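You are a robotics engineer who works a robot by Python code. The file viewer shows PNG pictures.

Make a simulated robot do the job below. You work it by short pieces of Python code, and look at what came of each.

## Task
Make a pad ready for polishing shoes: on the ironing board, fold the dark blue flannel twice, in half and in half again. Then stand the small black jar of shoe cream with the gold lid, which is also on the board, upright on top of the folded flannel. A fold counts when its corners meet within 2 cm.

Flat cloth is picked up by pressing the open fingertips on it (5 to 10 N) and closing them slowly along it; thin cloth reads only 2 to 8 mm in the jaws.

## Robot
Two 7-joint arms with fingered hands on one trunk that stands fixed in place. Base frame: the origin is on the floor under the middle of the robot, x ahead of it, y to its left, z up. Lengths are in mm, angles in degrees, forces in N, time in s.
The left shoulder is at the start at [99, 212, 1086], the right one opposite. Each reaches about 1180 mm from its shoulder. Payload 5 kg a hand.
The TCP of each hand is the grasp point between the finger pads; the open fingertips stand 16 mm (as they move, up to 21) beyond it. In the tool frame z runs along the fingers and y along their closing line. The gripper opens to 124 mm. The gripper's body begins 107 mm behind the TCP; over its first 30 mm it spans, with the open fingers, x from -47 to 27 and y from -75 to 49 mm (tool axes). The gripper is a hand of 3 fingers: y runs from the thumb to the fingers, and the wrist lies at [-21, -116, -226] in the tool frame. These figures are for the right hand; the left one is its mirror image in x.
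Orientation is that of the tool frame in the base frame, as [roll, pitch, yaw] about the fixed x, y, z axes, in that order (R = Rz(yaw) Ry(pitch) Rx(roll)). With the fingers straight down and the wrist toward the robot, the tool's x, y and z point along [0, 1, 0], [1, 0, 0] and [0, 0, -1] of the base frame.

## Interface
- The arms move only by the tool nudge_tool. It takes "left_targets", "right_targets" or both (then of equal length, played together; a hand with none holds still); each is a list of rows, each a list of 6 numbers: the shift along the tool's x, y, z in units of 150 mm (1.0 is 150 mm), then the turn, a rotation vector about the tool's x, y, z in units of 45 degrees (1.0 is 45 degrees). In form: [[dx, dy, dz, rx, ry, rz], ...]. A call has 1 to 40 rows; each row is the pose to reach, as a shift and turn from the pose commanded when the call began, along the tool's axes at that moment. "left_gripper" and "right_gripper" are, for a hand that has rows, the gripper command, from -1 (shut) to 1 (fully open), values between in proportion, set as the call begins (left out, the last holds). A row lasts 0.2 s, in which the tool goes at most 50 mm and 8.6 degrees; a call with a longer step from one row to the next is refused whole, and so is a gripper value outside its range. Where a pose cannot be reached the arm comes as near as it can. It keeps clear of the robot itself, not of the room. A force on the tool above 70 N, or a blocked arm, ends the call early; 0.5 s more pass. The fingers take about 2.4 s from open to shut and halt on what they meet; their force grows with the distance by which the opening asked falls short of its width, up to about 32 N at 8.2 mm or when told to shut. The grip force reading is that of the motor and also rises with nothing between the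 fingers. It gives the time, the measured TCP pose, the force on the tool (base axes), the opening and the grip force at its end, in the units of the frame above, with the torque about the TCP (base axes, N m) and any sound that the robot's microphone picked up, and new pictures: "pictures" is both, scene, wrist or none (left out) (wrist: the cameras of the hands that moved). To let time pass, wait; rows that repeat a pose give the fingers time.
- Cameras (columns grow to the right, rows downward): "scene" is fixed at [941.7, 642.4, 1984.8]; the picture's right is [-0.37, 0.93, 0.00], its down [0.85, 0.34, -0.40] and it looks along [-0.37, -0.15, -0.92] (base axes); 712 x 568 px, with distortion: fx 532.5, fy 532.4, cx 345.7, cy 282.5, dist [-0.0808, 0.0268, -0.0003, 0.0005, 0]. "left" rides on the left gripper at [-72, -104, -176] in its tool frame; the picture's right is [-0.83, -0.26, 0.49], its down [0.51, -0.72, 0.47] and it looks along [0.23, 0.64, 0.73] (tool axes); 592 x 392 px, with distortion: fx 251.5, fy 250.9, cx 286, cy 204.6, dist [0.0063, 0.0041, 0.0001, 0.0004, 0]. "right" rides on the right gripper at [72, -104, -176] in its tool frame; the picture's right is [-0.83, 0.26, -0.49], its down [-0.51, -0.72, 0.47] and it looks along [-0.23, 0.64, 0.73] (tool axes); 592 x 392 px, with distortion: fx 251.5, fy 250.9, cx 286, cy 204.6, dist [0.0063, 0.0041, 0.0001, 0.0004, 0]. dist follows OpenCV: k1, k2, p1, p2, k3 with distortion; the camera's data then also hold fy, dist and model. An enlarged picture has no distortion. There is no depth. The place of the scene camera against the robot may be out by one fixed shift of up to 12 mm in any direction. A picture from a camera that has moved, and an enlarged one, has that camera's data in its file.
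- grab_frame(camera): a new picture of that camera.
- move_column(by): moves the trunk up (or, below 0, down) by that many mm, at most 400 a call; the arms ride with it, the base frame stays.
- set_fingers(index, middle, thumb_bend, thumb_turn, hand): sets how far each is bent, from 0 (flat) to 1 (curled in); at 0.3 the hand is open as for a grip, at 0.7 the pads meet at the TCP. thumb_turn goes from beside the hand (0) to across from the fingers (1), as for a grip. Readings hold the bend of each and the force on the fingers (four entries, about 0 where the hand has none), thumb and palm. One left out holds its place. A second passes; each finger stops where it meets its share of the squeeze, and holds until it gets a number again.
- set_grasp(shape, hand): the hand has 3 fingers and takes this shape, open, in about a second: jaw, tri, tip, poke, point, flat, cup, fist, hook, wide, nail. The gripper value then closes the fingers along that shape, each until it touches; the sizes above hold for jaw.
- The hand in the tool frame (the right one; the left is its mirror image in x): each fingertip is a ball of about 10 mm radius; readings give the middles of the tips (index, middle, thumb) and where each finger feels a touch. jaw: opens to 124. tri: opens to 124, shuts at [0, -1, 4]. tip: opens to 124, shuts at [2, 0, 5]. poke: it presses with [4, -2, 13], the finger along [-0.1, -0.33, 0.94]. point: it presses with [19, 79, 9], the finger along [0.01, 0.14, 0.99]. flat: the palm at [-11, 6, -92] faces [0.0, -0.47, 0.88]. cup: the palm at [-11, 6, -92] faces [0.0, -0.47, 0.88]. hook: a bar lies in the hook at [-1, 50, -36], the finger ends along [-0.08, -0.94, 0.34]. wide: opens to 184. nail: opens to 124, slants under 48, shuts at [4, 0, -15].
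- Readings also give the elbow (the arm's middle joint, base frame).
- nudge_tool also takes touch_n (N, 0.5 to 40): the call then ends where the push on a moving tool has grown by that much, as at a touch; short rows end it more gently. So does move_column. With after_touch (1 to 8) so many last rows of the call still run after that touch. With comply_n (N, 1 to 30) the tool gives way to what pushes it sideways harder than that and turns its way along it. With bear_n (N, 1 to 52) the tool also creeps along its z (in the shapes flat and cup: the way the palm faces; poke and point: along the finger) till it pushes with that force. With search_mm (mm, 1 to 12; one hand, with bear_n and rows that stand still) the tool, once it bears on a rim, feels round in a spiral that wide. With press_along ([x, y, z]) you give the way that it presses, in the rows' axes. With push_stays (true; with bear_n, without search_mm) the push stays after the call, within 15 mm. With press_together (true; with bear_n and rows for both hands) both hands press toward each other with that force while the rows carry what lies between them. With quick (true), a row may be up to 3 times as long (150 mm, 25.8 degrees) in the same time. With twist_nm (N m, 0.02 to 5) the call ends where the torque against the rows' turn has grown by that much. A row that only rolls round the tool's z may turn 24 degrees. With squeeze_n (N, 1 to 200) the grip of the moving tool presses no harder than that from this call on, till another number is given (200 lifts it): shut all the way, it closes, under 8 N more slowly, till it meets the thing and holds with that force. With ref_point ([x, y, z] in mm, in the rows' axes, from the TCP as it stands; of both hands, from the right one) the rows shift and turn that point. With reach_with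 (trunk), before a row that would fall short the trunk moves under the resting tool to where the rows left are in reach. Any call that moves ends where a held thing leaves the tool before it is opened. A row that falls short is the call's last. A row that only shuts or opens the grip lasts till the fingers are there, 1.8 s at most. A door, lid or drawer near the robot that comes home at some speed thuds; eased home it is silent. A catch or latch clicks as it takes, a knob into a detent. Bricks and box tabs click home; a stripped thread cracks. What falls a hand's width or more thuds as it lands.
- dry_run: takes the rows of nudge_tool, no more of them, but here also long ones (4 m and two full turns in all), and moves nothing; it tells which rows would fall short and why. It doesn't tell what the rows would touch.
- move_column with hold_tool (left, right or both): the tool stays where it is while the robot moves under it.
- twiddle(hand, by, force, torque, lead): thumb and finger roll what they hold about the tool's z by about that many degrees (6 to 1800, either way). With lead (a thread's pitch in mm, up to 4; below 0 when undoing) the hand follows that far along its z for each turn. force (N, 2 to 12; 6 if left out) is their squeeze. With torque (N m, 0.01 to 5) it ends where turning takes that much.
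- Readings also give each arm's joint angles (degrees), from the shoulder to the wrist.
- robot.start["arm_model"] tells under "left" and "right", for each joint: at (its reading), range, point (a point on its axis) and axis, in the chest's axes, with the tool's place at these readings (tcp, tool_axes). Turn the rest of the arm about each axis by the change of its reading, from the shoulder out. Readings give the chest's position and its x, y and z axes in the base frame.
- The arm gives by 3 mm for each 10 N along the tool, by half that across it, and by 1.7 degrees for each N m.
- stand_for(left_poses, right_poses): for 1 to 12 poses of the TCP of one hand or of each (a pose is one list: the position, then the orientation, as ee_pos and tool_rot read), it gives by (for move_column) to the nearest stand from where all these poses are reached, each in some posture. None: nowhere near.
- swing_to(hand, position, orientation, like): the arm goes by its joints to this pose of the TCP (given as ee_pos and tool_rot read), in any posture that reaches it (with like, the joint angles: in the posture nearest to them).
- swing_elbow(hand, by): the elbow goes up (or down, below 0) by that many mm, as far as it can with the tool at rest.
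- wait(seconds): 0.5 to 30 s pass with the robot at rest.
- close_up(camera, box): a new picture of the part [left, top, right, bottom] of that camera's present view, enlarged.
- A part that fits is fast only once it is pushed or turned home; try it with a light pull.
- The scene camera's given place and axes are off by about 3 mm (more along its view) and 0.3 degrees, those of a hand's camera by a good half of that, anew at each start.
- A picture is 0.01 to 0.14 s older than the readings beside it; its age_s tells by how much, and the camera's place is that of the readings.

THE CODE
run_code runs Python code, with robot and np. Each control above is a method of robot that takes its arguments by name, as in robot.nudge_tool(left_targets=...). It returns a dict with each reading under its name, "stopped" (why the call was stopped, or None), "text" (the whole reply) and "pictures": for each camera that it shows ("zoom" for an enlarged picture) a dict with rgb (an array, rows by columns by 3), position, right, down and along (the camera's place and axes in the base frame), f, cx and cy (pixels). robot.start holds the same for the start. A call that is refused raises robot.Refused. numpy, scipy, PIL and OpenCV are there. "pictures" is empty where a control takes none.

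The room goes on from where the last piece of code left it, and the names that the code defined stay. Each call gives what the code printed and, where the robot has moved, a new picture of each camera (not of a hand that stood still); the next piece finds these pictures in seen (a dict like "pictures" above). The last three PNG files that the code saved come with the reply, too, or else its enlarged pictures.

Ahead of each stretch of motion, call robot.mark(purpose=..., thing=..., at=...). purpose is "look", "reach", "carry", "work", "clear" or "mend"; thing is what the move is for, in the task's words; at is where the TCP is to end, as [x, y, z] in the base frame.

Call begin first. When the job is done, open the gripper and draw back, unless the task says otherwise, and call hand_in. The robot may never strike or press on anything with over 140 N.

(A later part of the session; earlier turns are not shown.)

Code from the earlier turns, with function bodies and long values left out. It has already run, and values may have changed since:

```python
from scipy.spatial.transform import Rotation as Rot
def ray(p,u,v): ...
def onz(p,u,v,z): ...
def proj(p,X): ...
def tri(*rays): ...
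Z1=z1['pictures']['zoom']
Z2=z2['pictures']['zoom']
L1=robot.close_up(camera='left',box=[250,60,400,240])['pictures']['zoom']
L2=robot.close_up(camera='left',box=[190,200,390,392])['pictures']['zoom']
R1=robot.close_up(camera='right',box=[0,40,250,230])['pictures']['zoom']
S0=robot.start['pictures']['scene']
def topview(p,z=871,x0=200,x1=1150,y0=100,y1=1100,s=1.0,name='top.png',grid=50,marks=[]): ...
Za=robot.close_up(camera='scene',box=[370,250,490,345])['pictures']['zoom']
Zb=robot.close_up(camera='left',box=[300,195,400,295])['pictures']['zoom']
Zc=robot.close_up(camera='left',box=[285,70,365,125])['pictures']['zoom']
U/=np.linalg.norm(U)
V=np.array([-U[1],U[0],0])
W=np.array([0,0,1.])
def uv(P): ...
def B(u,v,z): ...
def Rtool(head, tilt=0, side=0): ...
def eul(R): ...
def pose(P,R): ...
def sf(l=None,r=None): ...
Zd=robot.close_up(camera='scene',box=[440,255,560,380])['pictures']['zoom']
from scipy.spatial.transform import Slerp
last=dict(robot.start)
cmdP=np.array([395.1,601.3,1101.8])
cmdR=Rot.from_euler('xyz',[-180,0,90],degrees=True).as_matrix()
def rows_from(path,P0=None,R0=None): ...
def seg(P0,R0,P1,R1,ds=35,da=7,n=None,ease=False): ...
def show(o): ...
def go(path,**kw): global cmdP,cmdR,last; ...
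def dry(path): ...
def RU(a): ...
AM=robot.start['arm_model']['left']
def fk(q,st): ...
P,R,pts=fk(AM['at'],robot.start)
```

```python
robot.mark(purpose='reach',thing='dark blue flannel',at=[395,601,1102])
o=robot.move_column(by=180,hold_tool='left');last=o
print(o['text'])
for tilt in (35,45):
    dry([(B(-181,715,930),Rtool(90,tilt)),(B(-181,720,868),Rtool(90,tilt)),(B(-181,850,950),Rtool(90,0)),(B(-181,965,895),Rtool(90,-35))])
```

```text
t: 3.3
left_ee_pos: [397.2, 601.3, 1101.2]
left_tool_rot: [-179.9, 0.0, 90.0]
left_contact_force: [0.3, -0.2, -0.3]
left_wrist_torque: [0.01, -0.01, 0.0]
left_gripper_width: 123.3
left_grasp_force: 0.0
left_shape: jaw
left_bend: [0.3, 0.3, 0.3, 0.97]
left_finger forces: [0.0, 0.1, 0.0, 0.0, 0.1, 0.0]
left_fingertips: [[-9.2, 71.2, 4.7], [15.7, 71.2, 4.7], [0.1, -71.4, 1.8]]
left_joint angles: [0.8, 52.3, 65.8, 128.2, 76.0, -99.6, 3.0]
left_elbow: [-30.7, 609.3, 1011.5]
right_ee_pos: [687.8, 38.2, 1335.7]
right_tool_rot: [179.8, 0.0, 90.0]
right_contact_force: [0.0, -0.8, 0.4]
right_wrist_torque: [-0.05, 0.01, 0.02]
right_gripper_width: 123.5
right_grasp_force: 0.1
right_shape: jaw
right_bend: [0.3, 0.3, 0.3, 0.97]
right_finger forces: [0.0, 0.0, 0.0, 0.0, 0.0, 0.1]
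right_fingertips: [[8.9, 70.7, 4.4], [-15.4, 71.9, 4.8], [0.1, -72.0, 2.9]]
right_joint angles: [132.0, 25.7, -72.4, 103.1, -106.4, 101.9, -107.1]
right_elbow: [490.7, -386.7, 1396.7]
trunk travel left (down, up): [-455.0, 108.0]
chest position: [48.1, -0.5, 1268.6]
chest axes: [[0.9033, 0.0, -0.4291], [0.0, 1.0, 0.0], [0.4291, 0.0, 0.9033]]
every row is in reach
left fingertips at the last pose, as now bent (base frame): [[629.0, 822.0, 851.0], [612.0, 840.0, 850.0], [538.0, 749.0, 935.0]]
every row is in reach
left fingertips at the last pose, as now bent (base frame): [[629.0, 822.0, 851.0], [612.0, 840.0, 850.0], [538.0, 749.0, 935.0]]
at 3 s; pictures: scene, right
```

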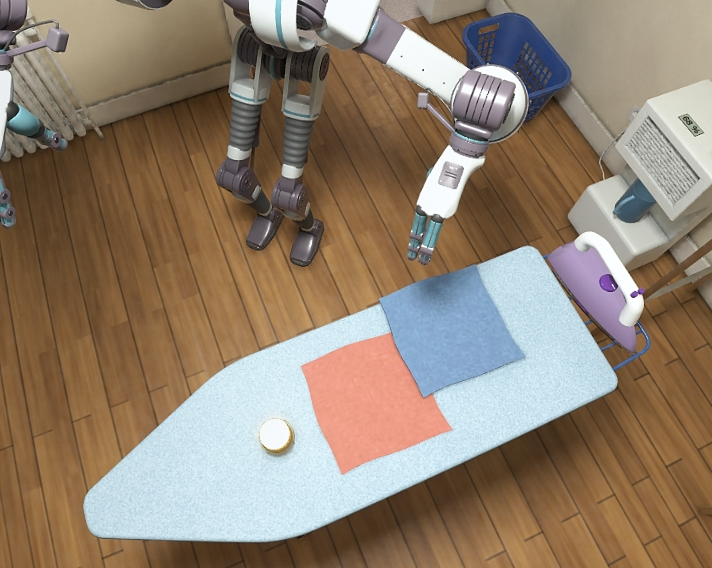

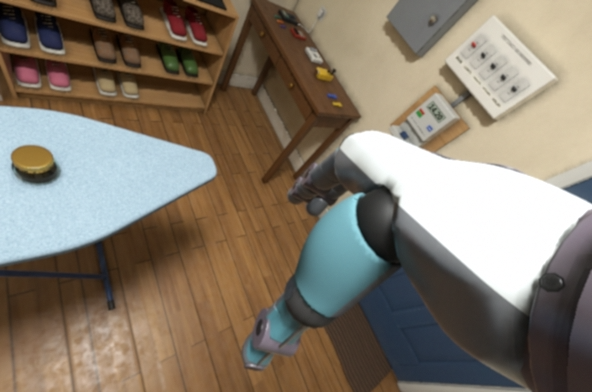

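```python
def grip(w): return float(np.clip(w/124*2-1,-1,1))
cmdP=np.array(last['left_ee_pos']);cmdR=Rot.from_euler('xyz',last['left_tool_rot'],degrees=True).as_matrix()
T=B(-179,722,905)
robot.mark(purpose='reach',thing='dark blue flannel',at=list(B(-179,726,868)))
o=go(seg(cmdP,cmdR,T,Rtool(90,45),ease=True,da=7.5),left_gripper=grip(42))
```

```text
t 8.2 stopped None uv [-179.2  723.   905.4] rot [135.3, 0.1, 132.9] F [0.3, 1.2, 0.8] w 42.4 gf 0.0
 ff [0.1, 0.0, 0.0, 0.0, 0.1, 0.0] tips [[(-170.6), (747.4), (923.1)], [(-194.0), (747.8), (922.8)], [(-179.4), (703.6), (880.0)]] q [-12.1, 11.8, 38.8, 136.1, -14.7, -36.5, 44.6] elb [-190.9, 332.1, 875.6]
at 8 s; pictures: scene, left
```

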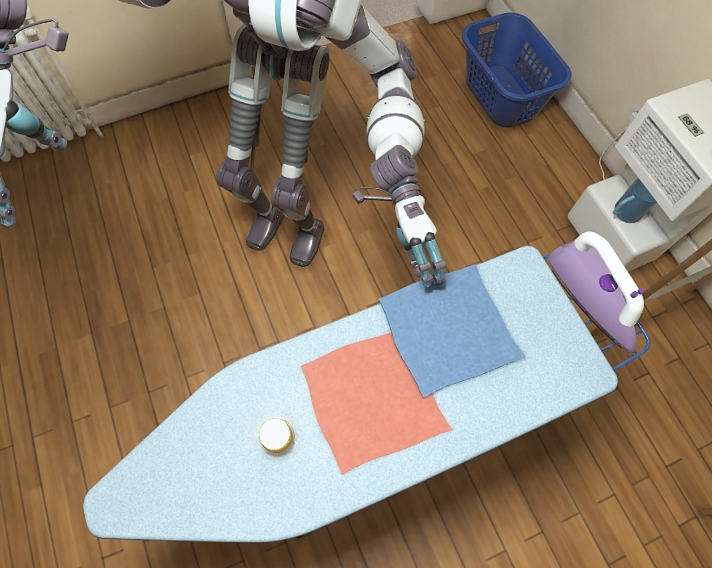

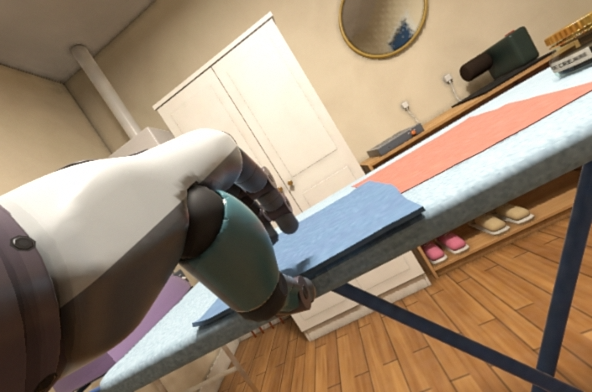

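```python
print(last['left_fingertips'])
La=robot.close_up(camera='left',box=[260,170,440,320])['pictures']['zoom']
Lb=robot.close_up(camera='left',box=[170,250,320,350])['pictures']['zoom']
Sa=robot.close_up(camera='scene',box=[370,230,490,325])['pictures']['zoom']
print(uv(La['position']))
```

```text
[[-8.6, 29.8, 4.6], [14.8, 29.9, 5.1], [0.2, -31.6, 4.4]]
[-109.4  523.4  956.4]
at 8 s; pictures: 205_zoom.png, 206_zoom.png, 207_zoom.png
```

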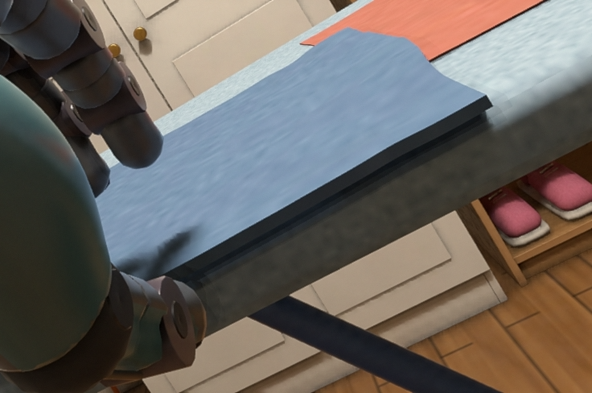

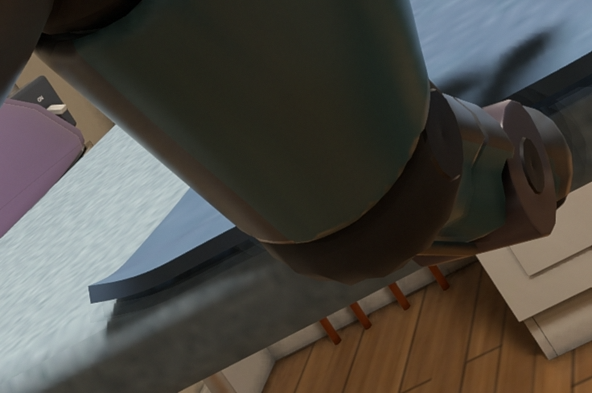

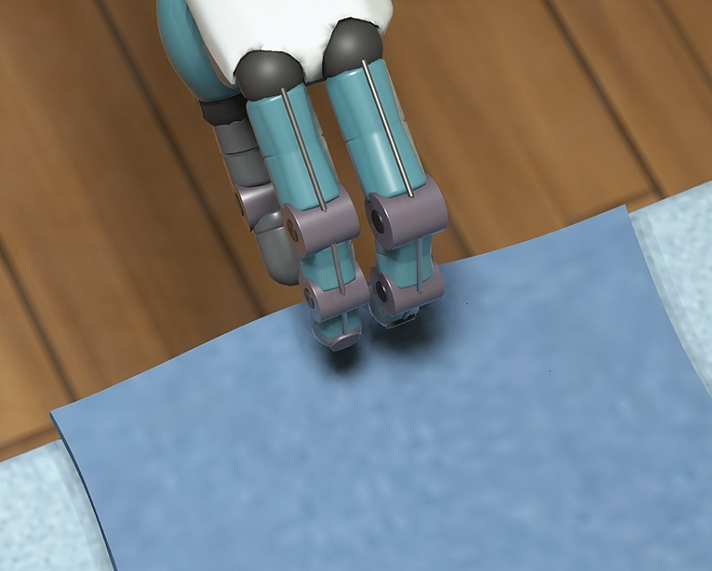

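```python
for n,rs in [('NR top',[ray(La,486,96),ray(Sa,50,412)]),('NR top LL',[ray(La,486,96),ray(Zb,350,155)]),('NL top',[ray(Lb,89,286),ray(Sa,626,205)]),('FR',[ray(La,348,27),ray(Z1,238,494)]),('redFL',[ray(La,300,44),ray(Z2,658,355)])]:
    X,e=tri(*rs);print(n,uv(X),e)
def onv(p,a,b,v):
    o,d=ray(p,a,b);return uv(o+d*(v-o@V)/(d@V))
print('NR top/bot',onv(La,486,96,733),onv(La,493,107,733))
print('NL top/bot',onv(Lb,89,286,733),onv(Lb,91,303,733))
print('board side top/bot',onv(La,560,85,741),onv(La,592,140,741),onv(La,400,235,741))
print('mid edge',onv(La,170,273,728),onv(La,300,200,728))
R=Rot.from_euler('xyz',last['left_tool_rot'],degrees=True).as_matrix();P=np.array(last['left_ee_pos'])
for t in last['left_fingertips']: print(proj(Sa,P+R@np.array(t)),proj(La,P+R@np.array(t)))
```

```text
NR top [-60.4 737.5 881.8] [4.974651094337926, 4.974651094337905]
NR top LL [-65.5 728.5 886.3] [1.9138750578484176, 1.9138750578485233]
NL top [-301.6  734.7  886.9] [5.405928891493741, 5.405928891494001]
FR [-63.5 975.  884.8] [4.679159761370074, 4.679159761370026]
redFL [ -93.4 1056.   879.5] [5.02671900650402, 5.026719006504263]
NR top/bot [-66.4 733.  884.3] [-66.3 733.  880.3]
NL top/bot [-306.5  733.   889.1] [-308.9  733.   884.9]
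board side top/bot [-45.  741.  873.7] [-45.  741.  853.6] [-109.2  741.   853.4]
mid edge [-179.6  728.   883. ] [-130.   728.   884.4]
[353.8 292.7] [137.1 144.3]
[411.4 273.6] [ 84.3 176. ]
[311.4 235. ] [167.5 317.3]
at 8 s; pictures: none, as the robot has not moved
```

```python
from scipy.optimize import least_squares
obs={'NR':([(Za,50,292)],[(La,486,96),(Zb,350,155)]),
'NL':([(Sa,626,205)],[(Lb,89,286),(L2,328,385)]),
'FR':([(Z1,238,494)],[(La,348,27)]),
'FL':([(Z1,560,371)],[(L2,131,231)]),
'rFL':([(Z2,658,355)],[(La,300,44)]),
'rNR':([(Z2,211,166)],[(L1,377,165)]),
'rFR':([(Z2,332,490)],[(L1,193,165)]),
'lid':([(Z2,133,368)],[(Zc,262,134),(R1,48,89)])}
tipsW=[P+R@np.array(t) for t in last['left_fingertips']]
fixed=[(tipsW[0],(Sa,338,324)),(tipsW[2],(Sa,286,257))]
def resid(x,pr=False):
    s=x[:3];dR=Rot.from_rotvec(np.radians(x[3:6])).as_matrix();r=[]
    for k,(a,b) in obs.items():
        rs=[(ray(*q)[0]+s,dR@ray(*q)[1]) for q in a]+[ray(*q) for q in b]
        X,e=tri(*rs)
        if pr: print(k,uv(X),np.round(e,1))
        for o_,d_ in rs: r+=list(np.cross(X-o_,d_)/(0.7+np.linalg.norm(X-o_)*0.001))
    for X,q in fixed:
        o_,d_=ray(*q);r+=list(np.cross(X-o_-s,dR@d_)/2.5)
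    return np.array(r+list(s/9)+list(x[3:6]/0.25))
sol=least_squares(resid,np.zeros(6));print(uv(sol.x[:3]),sol.x[3:].round(2).tolist());resid(sol.x,True)
SS=sol.x[:3];SR=Rot.from_rotvec(np.radians(sol.x[3:6])).as_matrix()
def fix(p):
    q=dict(p);q['position']=np.array(p['position'])+SS
    for k in('right','down','along'): q[k]=SR@np.array(p[k])
    return q
```

```text
[-9.5 -9.2 -4.5] [-0.01, 0.12, 0.01]
NR [-65.3 728.3 886.4] [0.3 2.1 1.8]
NL [-303.7  728.3  889.4] [1.8 1.6 2.5]
FR [-68.7 964.5 887.3] [0.4 0.4]
FL [-306.8  966.3  884. ] [0.9 0.9]
rFL [ -98.1 1045.3  882.1] [0.5 0.5]
rNR [146.5 809.3 883.1] [0.1 0.1]
rFR [ 143.1 1046.8  883.7] [0.1 0.1]
lid [239.5 933.1 936.1] [0.9 0.8 0.4]
at 8 s; pictures: none, as the robot has not moved
```

```python
F=fix(Za)
for p in [(50,292),(150,250),(270,197),(330,174),(380,161),(500,132),(626,86)]: print('near edge',uv(onz(F,*p,886)))
for p in [(0,343),(56,322),(635,94),(712,61)]: print('board edge',uv(onz(F,*p,877)))
F=fix(Z1)
for p in [(238,494),(300,465),(400,431),(480,399),(560,371)]: print('far edge',uv(onz(F,*p,886)))
print('left cam board edge',uv(onz(Zb,410,0,870)),uv(onz(Zb,354,165,870)))
print('mid edge',uv(onz(La,170,273,886)),uv(onz(La,300,200,886)))
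```

```text
near edge [-65.1 728.  886. ]
near edge [-107.1  725.7  886. ]
near edge [-158.5  721.9  886. ]
near edge [-183.8  721.3  886. ]
near edge [-204.   723.2  886. ]
near edge [-252.4  728.5  886. ]
near edge [-306.6  728.2  886. ]
board edge [-41.5 737.2 877. ]
board edge [-64.5 736.9 877. ]
board edge [-312.1  729.4  877. ]
board edge [-346.8  727.3  877. ]
far edge [-68.6 964.3 886. ]
far edge [-114.9  961.5  886. ]
far edge [-187.   964.8  886. ]
far edge [-247.1  964.4  886. ]
far edge [-306.9  966.6  886. ]
left cam board edge [ 22.2 734.8 870. ] [-62.3 731.6 870. ]
mid edge [-176.7  719.5  886. ] [-129.5  723.3  886. ]
at 8 s; pictures: none, as the robot has not moved
```

```python
robot.mark(purpose='reach',thing='dark blue flannel',at=list(B(-183,726,878)))
R45=Rtool(90,45)
path=[(B(-182,724.5,892),R45),(B(-183,725.5,884),R45),(B(-183,725.5,880),R45),(B(-183,725.5,876),R45),(B(-183,725.5,872),R45),(B(-183,725.5,869),R45)]
o=go(path,touch_n=4)
print(o['text'])
La=robot.close_up(camera='left',box=[230,170,400,330])['pictures']['zoom']
```

```text
t 10.8 stopped stopped in row 6 (left hand): the force on the tool changed by as much as was asked; the commanded pose now lies on the row's line, as far along as the tool got uv [-185.2  724.2  873. ] rot [134.8, 0.0, 132.9] F [-0.3, 0.1, 1.9] w 42.3 gf 0.1
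 ff [0.0, 0.0, 0.0, 0.0, 0.1, 0.0] tips [[(-176.5), (748.4), (890.9)], [(-200.0), (749.0), (891.6)], [(-185.4), (705.0), (847.5)]] q [-11.3, 9.5, 38.1, 132.6, -17.1, -31.7, 44.9] elb [-189.0, 312.5, 869.3]
t: 10.8
left_ee_pos: [403.2, 629.4, 873.0]
left_tool_rot: [134.8, 0.0, 132.9]
left_contact_force: [-0.3, 0.1, 1.9]
left_wrist_torque: [0.05, -0.03, 0.0]
left_gripper_width: 42.3
left_grasp_force: 0.1
left_shape: jaw
left_bend: [0.56, 0.56, 0.56, 1.0]
left_finger forces: [0.0, 0.0, 0.0, 0.0, 0.1, 0.0]
left_fingertips: [[-8.6, 29.8, 4.6], [14.9, 30.7, 4.5], [0.2, -31.6, 4.4]]
left_joint angles: [-11.3, 9.5, 38.1, 132.6, -17.1, -31.7, 44.9]
left_elbow: [-189.0, 312.5, 869.3]
right_ee_pos: [686.2, 38.5, 1335.9]
right_tool_rot: [179.7, 0.0, 90.0]
right_contact_force: [0.6, -0.1, -0.5]
right_wrist_torque: [-0.03, -0.02, -0.03]
right_gripper_width: 123.5
right_grasp_force: 0.0
right_shape: jaw
right_bend: [0.3, 0.3, 0.3, 0.97]
right_finger forces: [0.1, 0.0, 0.0, 0.0, 0.0, 0.0]
right_fingertips: [[8.9, 70.7, 4.4], [-15.4, 71.9, 4.8], [0.1, -72.0, 2.9]]
right_joint angles: [131.6, 25.7, -72.3, 103.3, -106.7, 101.9, -107.1]
right_elbow: [492.2, -388.3, 1399.6]
left joints allow a turn about the tool's z of: [80.0, -10.0]
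trunk travel left (down, up): [-455.0, 108.0]
chest position: [48.5, -0.7, 1270.8]
chest axes: [[0.9049, 0.0001, -0.4256], [0.0, 1.0, 0.0002], [0.4256, -0.0002, 0.9049]]
stopped in row 6 (left hand): the force on the tool changed by as much as was asked; the commanded pose now lies on the row's line, as far along as the tool got
at 11 s; pictures: scene, left, 209_zoom.png
```

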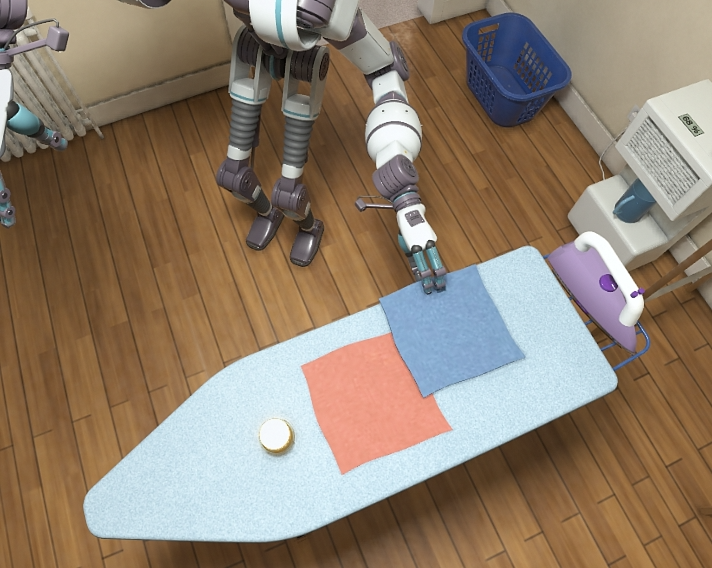

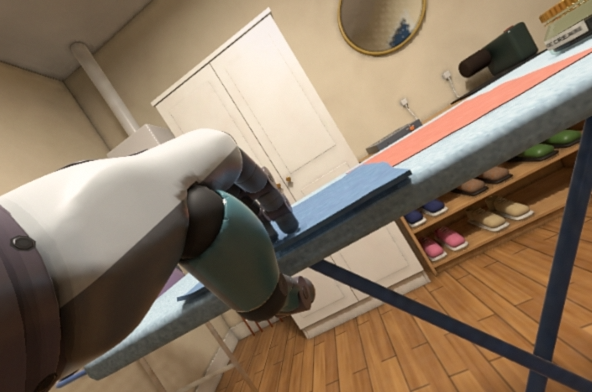

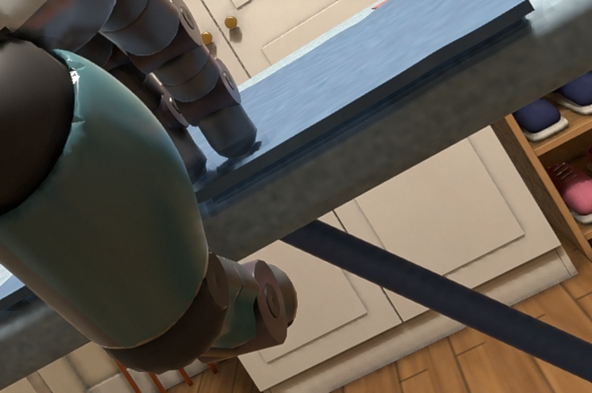

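```python
def sync():
    global cmdP,cmdR
    cmdP=np.array(last['left_ee_pos'],float);cmdR=Rot.from_euler('xyz',last['left_tool_rot'],degrees=True).as_matrix()
sync()
robot.mark(purpose='reach',thing='dark blue flannel',at=list(B(-185,724,886)))
P0=cmdP.copy()
path=[(P0+B(0,0,dz),cmdR) for dz in (2,4.5,6.5,6.5)]
o=go(path,left_gripper=grip(22),squeeze_n=7,bear_n=5,press_along=[float(a) for a in cmdR.T@(-W)])
La=robot.close_up(camera='left',box=[230,170,400,330])['pictures']['zoom']
Sa=robot.close_up(camera='scene',box=[360,240,560,420])['pictures']['zoom']
```

```text
t 12.1 stopped None uv [-183.5  724.7  877.9] rot [134.8, 0.0, 132.9] F [0.5, 1.0, 3.7] w 23.3 gf 0.1
 ff [0.1, 0.0, 0.1, 0.0, 0.1, 0.1] tips [[(-175.8), (743.3), (890.5)], [(-199.1), (743.8), (891.0)], [(-184.1), (711.7), (859.0)]] q [-11.4, 10.0, 38.3, 133.1, -16.5, -32.4, 44.8] elb [-191.6, 314.8, 870.9]
at 12 s; pictures: scene, left, 212_zoom.png, 213_zoom.png
```

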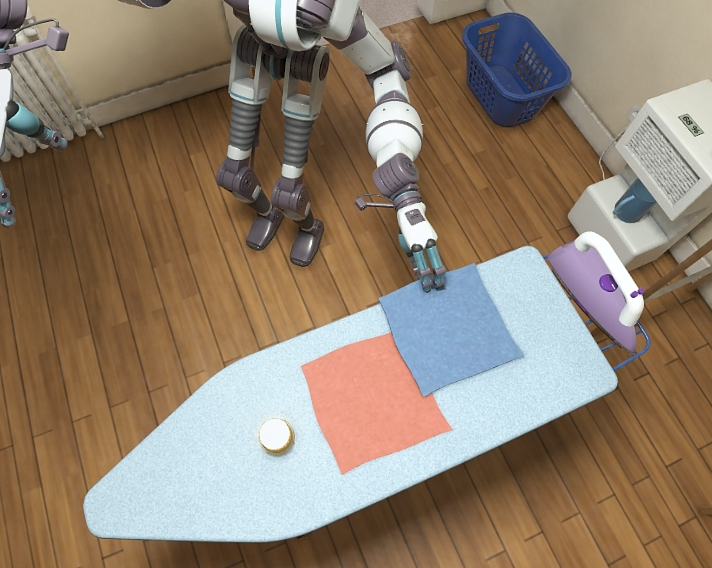

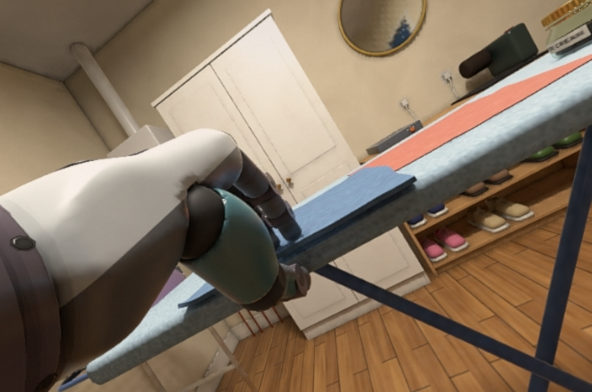

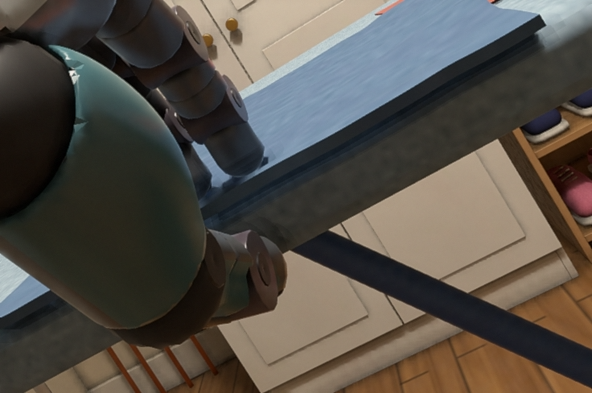

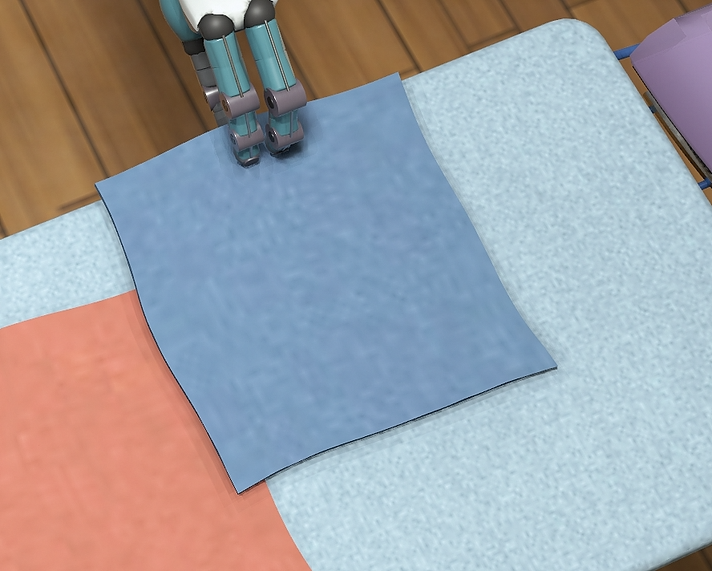

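```python
sync();P0=cmdP.copy()
path=[(P0+B(0,dv,dz),cmdR) for dv,dz in ((-1.5,1),(-3,3),(-3.5,5),(-3.5,6),(-3.5,6),(-3.5,6))]
o=go(path,left_gripper=-1,squeeze_n=7,bear_n=4,press_along=[float(a) for a in cmdR.T@(-W)])
La=robot.close_up(camera='left',box=[230,170,400,330])['pictures']['zoom']
Sa=robot.close_up(camera='scene',box=[360,240,560,420])['pictures']['zoom']
```

```text
t 13.9 stopped None uv [-185.7  720.8  880.9] rot [134.9, 0.1, 132.8] F [0.4, 1.6, 1.7] w 6.9 gf 6.6
 ff [0.0, 0.0, 0.0, 0.1, 0.5, 0.0] tips [[(-177.4), (737.0), (890.6)], [(-201.4), (740.0), (891.9)], [(-184.5), (719.3), (877.9)]] q [-11.9, 9.9, 38.5, 133.7, -16.2, -32.7, 44.7] elb [-192.9, 317.8, 871.5]
at 14 s; pictures: scene, left, 216_zoom.png, 217_zoom.png
```

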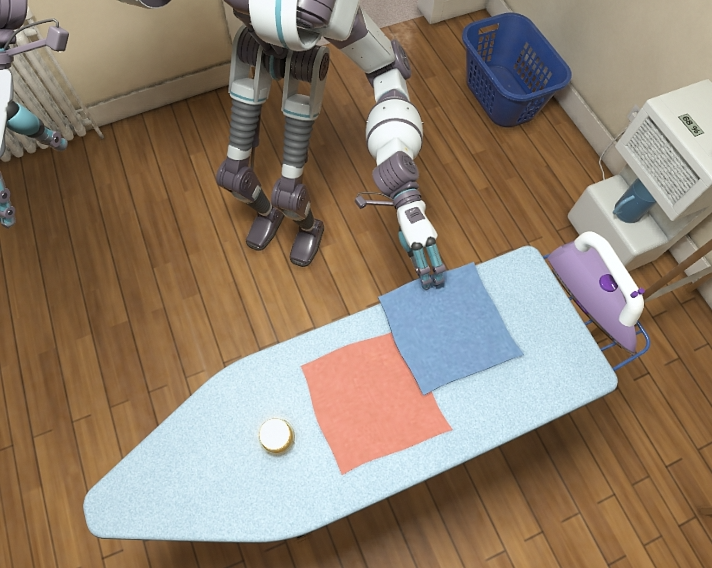

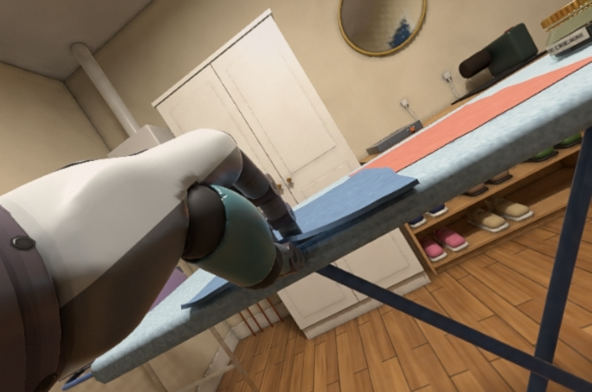

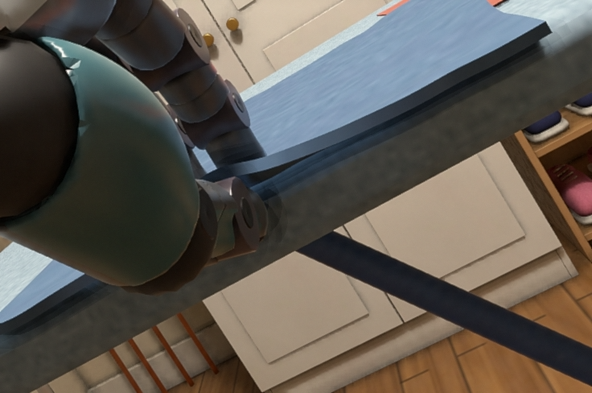

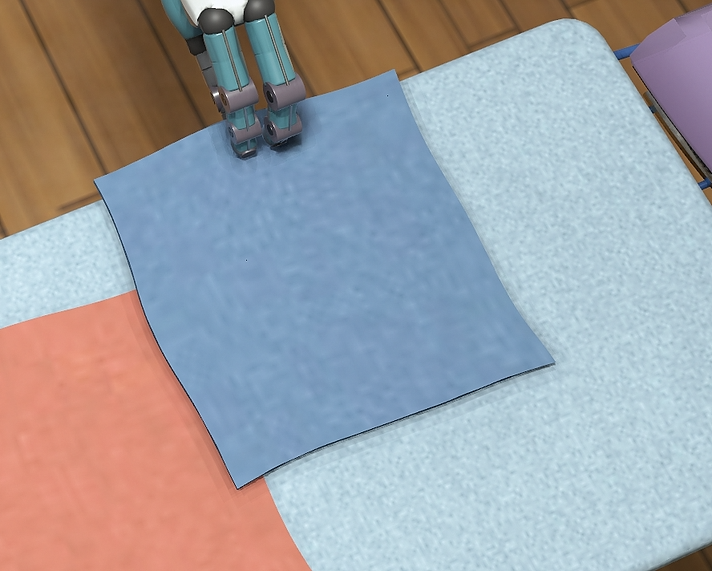

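```python
sync()
print(last['left_fingertips'])
PIN=np.array([0,7.,3.])   # pinch point in the tool frame
def at_pin(u,v,z,tilt,head=90):
    R=Rtool(head,tilt);return (B(u,v,z)-R@PIN,R)
print(uv(cmdP+cmdR@PIN))
robot.mark(purpose='work',thing='dark blue flannel',at=list(B(-185,945,897)))
path=[at_pin(-185.5,v,z,t) for v,z,t in [(728,891,45),(730,903,44),(735,917,41),(742,931,37),(751,944,32),(762,955,27)]]
o=go(path,left_gripper=-1,squeeze_n=12)
print(last['left_fingertips'])
Sa=robot.close_up(camera='scene',box=[360,240,560,420])['pictures']['zoom']
```

```text
[[-8.3, 18.3, 4.7], [15.7, 21.4, 5.8], [-1.2, -3.2, 1.1]]
[-185.7  727.8  883.7]
t 15.8 stopped None uv [-184.9  754.3  956.1] rot [153.2, 0.0, 133.1] F [-0.2, 1.2, 0.6] w 5.7 gf 12.4
 ff [0.0, 0.0, 0.1, 0.0, 0.0, 0.1] tips [[(-177.4), (771.6), (960.0)], [(-200.3), (769.8), (960.5)], [(-184.9), (753.3), (954.0)]] q [-12.8, 33.2, 46.0, 137.6, 12.0, -65.3, 43.4] elb [-154.1, 497.7, 943.5]
[[-7.6, 17.2, 4.3], [15.3, 15.8, 3.1], [0.0, -1.9, 1.4]]
at 16 s; pictures: scene, left, 220_zoom.png
```

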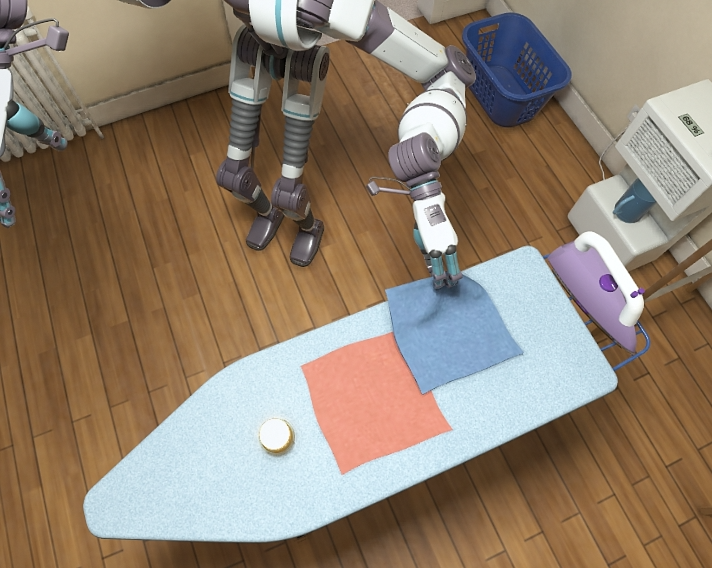

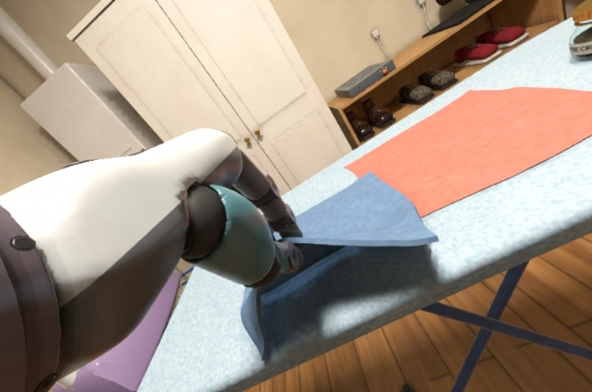

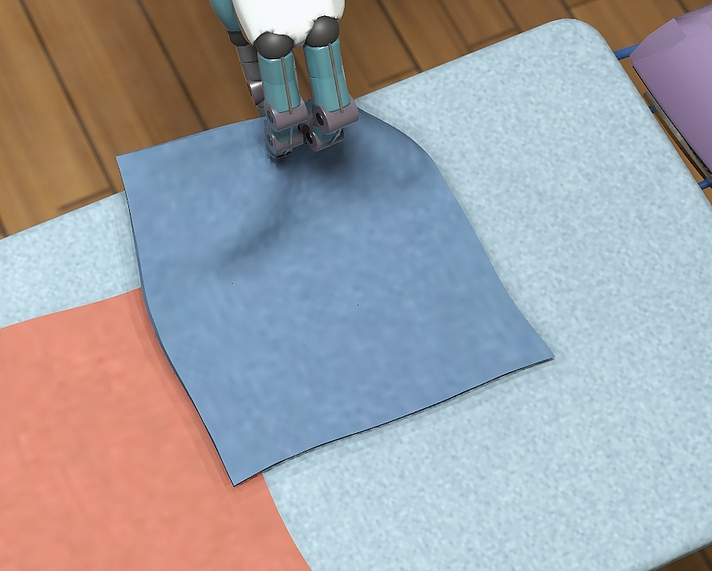

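```python
La=robot.close_up(camera='left',box=[200,160,460,380])['pictures']['zoom']
Lf=seen['left']
X,e=tri(ray(fix(Sa),116,156),ray(Lf,438,238));print('NR',uv(X),e)
print('NL',[uv(onz(Lf,264,360,z)) for z in (884,895,910)])
for n,p in [('FR',(233,485)),('FL',(554,357)),('mid',(400,423))]: print(n,uv(onz(fix(Sa),*p,886)))
```

```text
NR [-77.6 727.9 927.5] [0.12403543101756066, 0.12403543101781293]
NL [array([-258.3,  731.1,  884. ]), array([-249.5,  722.1,  895. ]), array([-237.6,  709.8,  910. ])]
FR [-67.9 957.7 886. ]
FL [-307.9  956.5  886. ]
mid [-189.4  959.9  886. ]
at 16 s; pictures: 222_zoom.png
```

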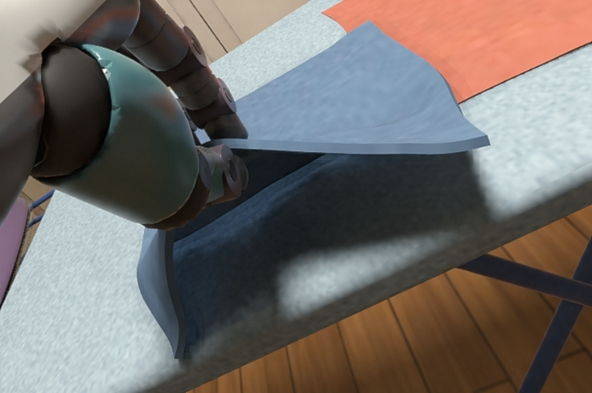

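```python
path=[at_pin(-185.5,v,z,t) for v,z,t in [(775,967,21),(790,977,14),(807,984,7),(825,987,0),(845,986,-6),(865,981,-12)]]
o=go(path)
Sa=robot.close_up(camera='scene',box=[360,240,560,420])['pictures']['zoom']
```

```text
t 17.6 stopped None uv [-185.6  858.9  987.2] rot [-167.8, 0.1, 133.1] F [0.2, -1.0, -1.1] w 5.7 gf 12.4
 ff [0.0, 0.0, 0.1, 0.1, 0.0, 0.0] tips [[(-177.2), (875.4), (980.0)], [(-200.9), (873.6), (980.8)], [(-185.6), (856.7), (986.2)]] q [0.5, 66.0, 41.7, 106.3, 55.7, -90.8, 39.9] elb [17.4, 655.8, 1094.5]
at 18 s; pictures: scene, left, 224_zoom.png
```

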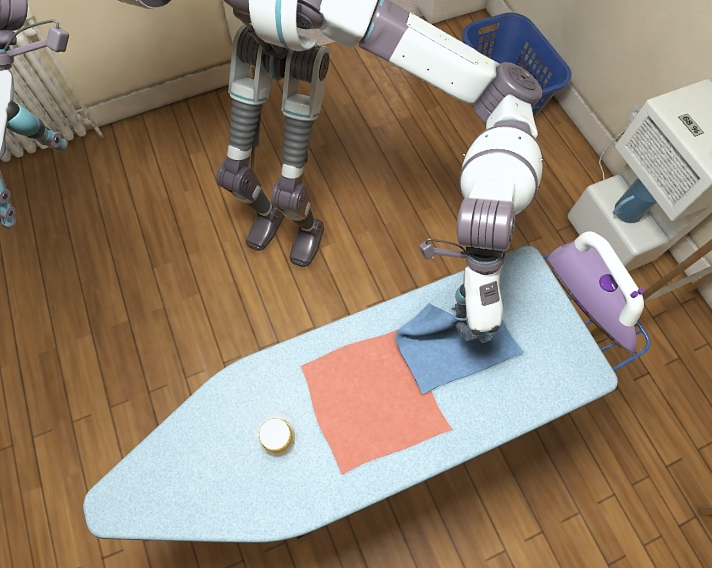

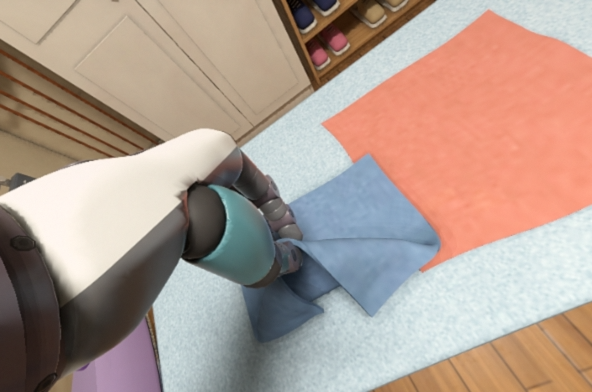

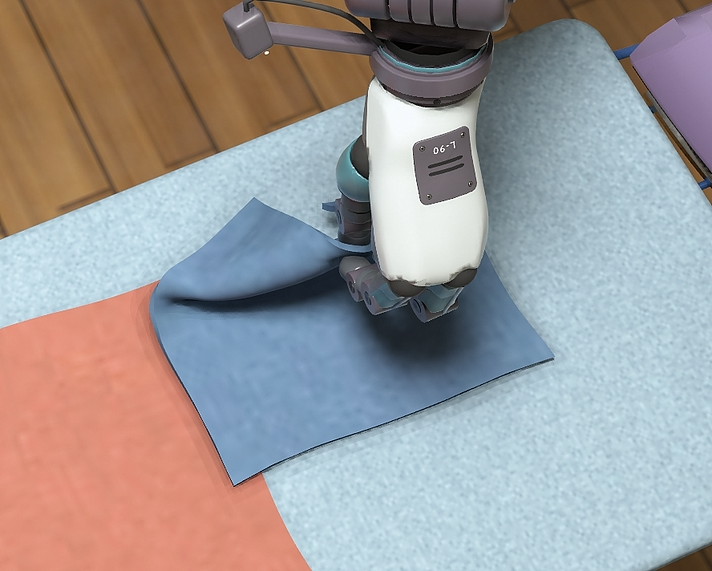

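```python
La=robot.close_up(camera='left',box=[210,140,470,360])['pictures']['zoom']
Lf=seen['left']
X,e=tri(ray(fix(Sa),254,198),ray(Lf,372,316));print('NR',uv(X),e)
X,e=tri(ray(fix(Sa),323,204),ray(Lf,324,311));print('NL',uv(X),e)
X,e=tri(ray(fix(Sa),233,485),ray(Lf,369,153));print('FR',uv(X),e)
print('foldR',uv(onz(Lf,440,245,892)),'foldL',uv(onz(Lf,260,342,892)))
```

```text
NR [-151.5  792.4  934.1] [0.14839117583640218, 0.14839117583684866]
NL [-192.1  812.5  932.3] [1.5653685470425687, 1.5653685470423389]
FR [-67.6 958.1 888.3] [0.1308830550416701, 0.13088305504155254]
foldR [-65.3 824.9 892. ] foldL [-290.4  814.3  892. ]
at 19 s; pictures: 226_zoom.png
```

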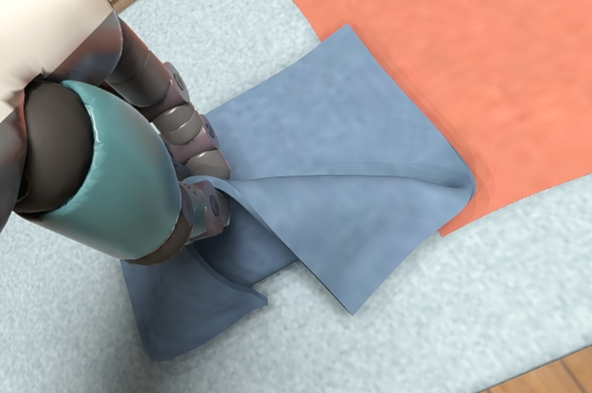

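```python
path=[at_pin(-186,v,z,t) for v,z,t in [(890,968,-18),(915,948,-25),(935,925,-31),(944,910,-35)]]
dry(path)
o=go(path)
Sa=robot.close_up(camera='scene',box=[360,240,560,420])['pictures']['zoom']
La=robot.close_up(camera='left',box=[210,160,470,392])['pictures']['zoom']
```

```text
every row is in reach
left fingertips at the last pose, as now bent (base frame): [[575.0, 780.0, 903.0], [558.0, 797.0, 904.0], [559.0, 776.0, 916.0]]
t 20.4 stopped None uv [-187.1  940.7  916.2] rot [-144.7, 0.1, 133.4] F [0.2, -0.5, 0.7] w 5.6 gf 12.2
 ff [0.0, 0.1, 0.0, 0.1, 0.0, 0.1] tips [[(-178.7), (953.1), (903.0)], [(-202.4), (951.7), (904.5)], [(-187.1), (938.3), (916.2)]] q [-20.2, 107.0, 13.3, 69.8, 113.9, -63.0, 26.6] elb [196.6, 666.6, 1344.8]
at 21 s; pictures: scene, left, 229_zoom.png, 230_zoom.png
```

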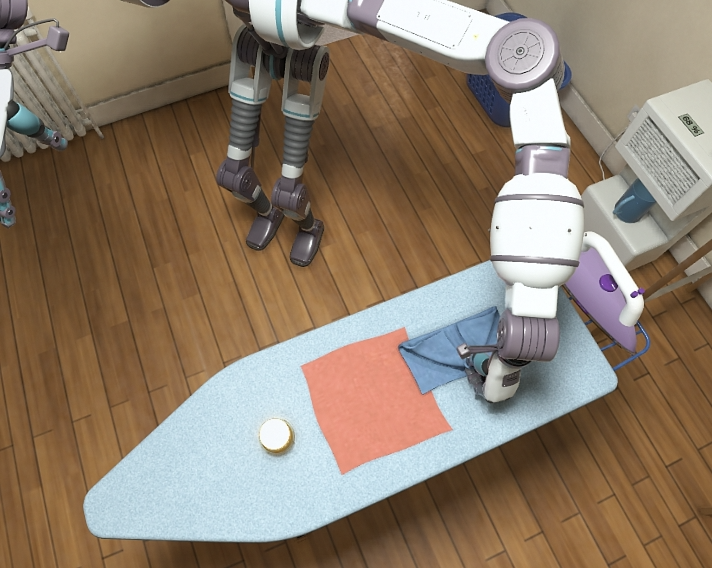

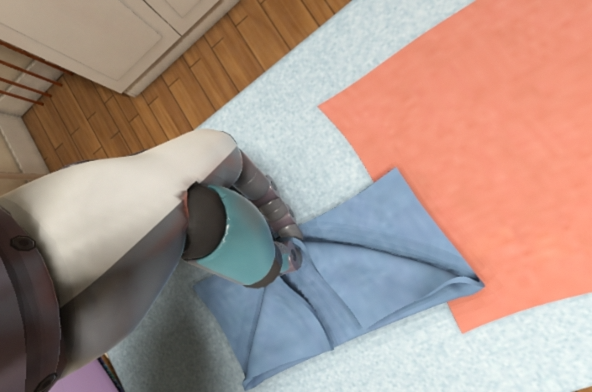

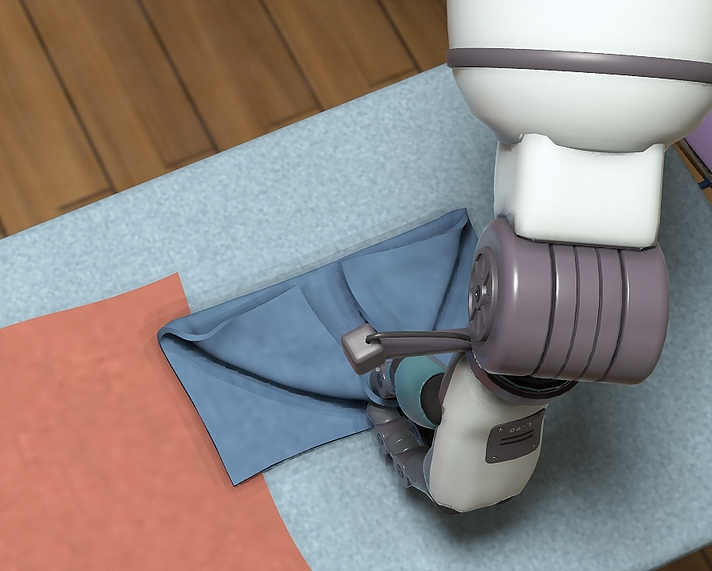

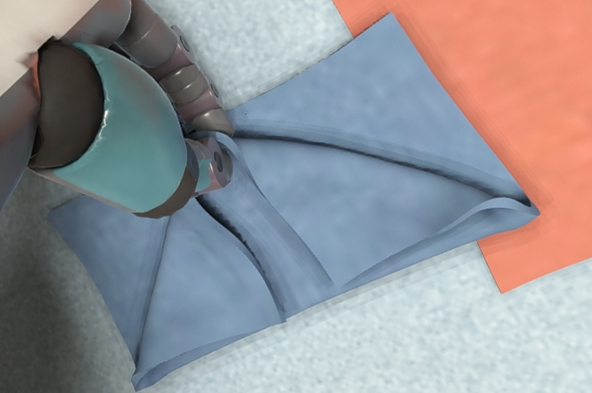

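```python
Fs=fix(Sa)
for n,a,b in [('FR',(233,485),(390,13)),('foldR',(159,335),(539,212)),('foldL',(467,208),(136,391)),('NRtip',(298,285),(333,286)),('NLtip',(336,262),(285,321)),('redNL',(177,272),(501,293))]:
    X,e=tri(ray(Fs,*a),ray(La,*b));print(n,uv(X),np.round(e,1))
print('FL',uv(onz(La,48,212,886)))
print('fold mid',uv(onz(La,333,295,890)),uv(onz(La,400,272,890)),uv(onz(La,220,352,890)))
print('far mid',uv(onz(La,240,108,886)))
```

```text
FR [-68.5 958.8 885.6] [1.2 1.2]
foldR [-61.7 847.3 894.6] [0.9 0.9]
foldL [-301.1  839.8  891.4] [0.3 0.3]
NRtip [-166.9  847.3  884.6] [0.7 0.7]
NLtip [-198.9  841.9  887.2] [0.1 0.1]
redNL [-94.3 806.5 875.3] [1.3 1.3]
FL [-303.7  958.4  886. ]
fold mid [-167.5  846.   890. ] [-131.1  843.5  890. ] [-241.2  841.4  890. ]
far mid [-161.6  955.7  886. ]
at 21 s; pictures: none, as the robot has not moved
```

```python
Sb=robot.close_up(camera='scene',box=[390,295,508,389])['pictures']['zoom']
Lb=robot.close_up(camera='left',box=[280,220,490,360])['pictures']['zoom']
Lc=robot.close_up(camera='left',box=[210,260,390,392])['pictures']['zoom']
```

```text
at 21 s; pictures: 232_zoom.png, 233_zoom.png, 234_zoom.png
```

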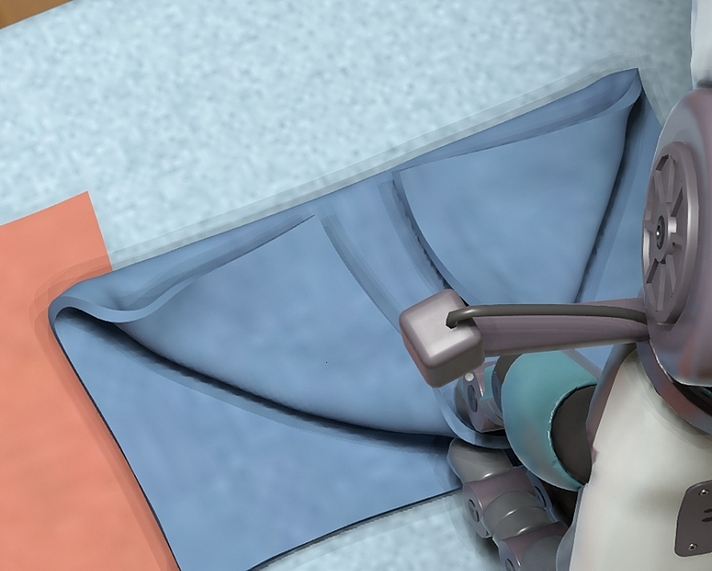

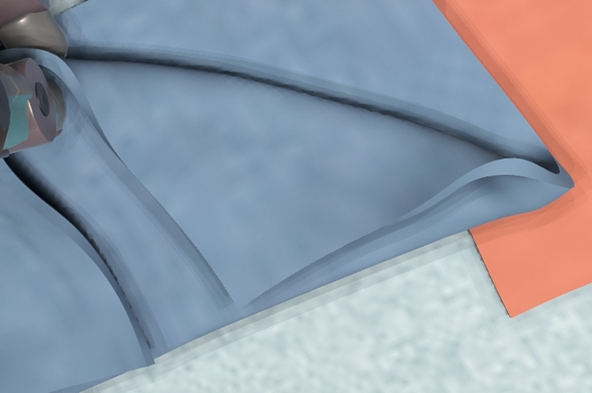

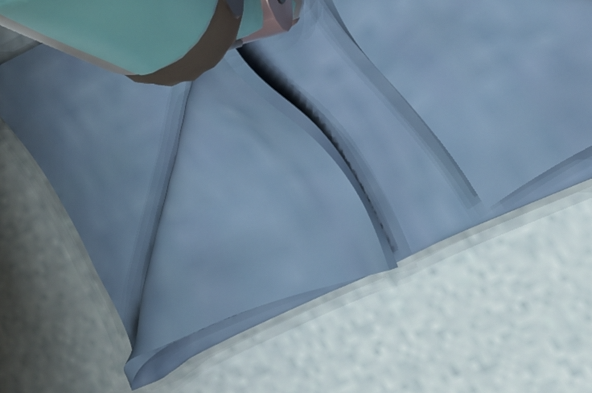

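```python
robot.mark(purpose='clear',thing='dark blue flannel',at=list(B(-186,975,935)))
p1=at_pin(-186,946,907,-35)
path=[p1,p1,at_pin(-186,954,908,-35),at_pin(-186,966,912,-33),at_pin(-186,978,922,-29),at_pin(-186,984,940,-23)]
o=go(path,left_gripper=grip(24))
Sb=robot.close_up(camera='scene',box=[390,295,530,400])['pictures']['zoom']
Lb=robot.close_up(camera='left',box=[210,190,490,392])['pictures']['zoom']
```

```text
t 22.3 stopped None uv [-186.2  980.3  944.4] rot [-156.9, 0.1, 133.4] F [0.0, -0.4, -0.8] w 21.8 gf 0.1
 ff [0.0, 0.1, 0.0, 0.0, 0.0, 0.0] tips [[(-177.7), (998.8), (931.0)], [(-202.8), (997.6), (931.1)], [(-185.5), (957.7), (950.4)]] q [-9.4, 104.2, 9.6, 74.0, 101.6, -57.3, 32.9] elb [165.4, 672.0, 1342.5]
at 23 s; pictures: scene, left, 236_zoom.png, 237_zoom.png
```

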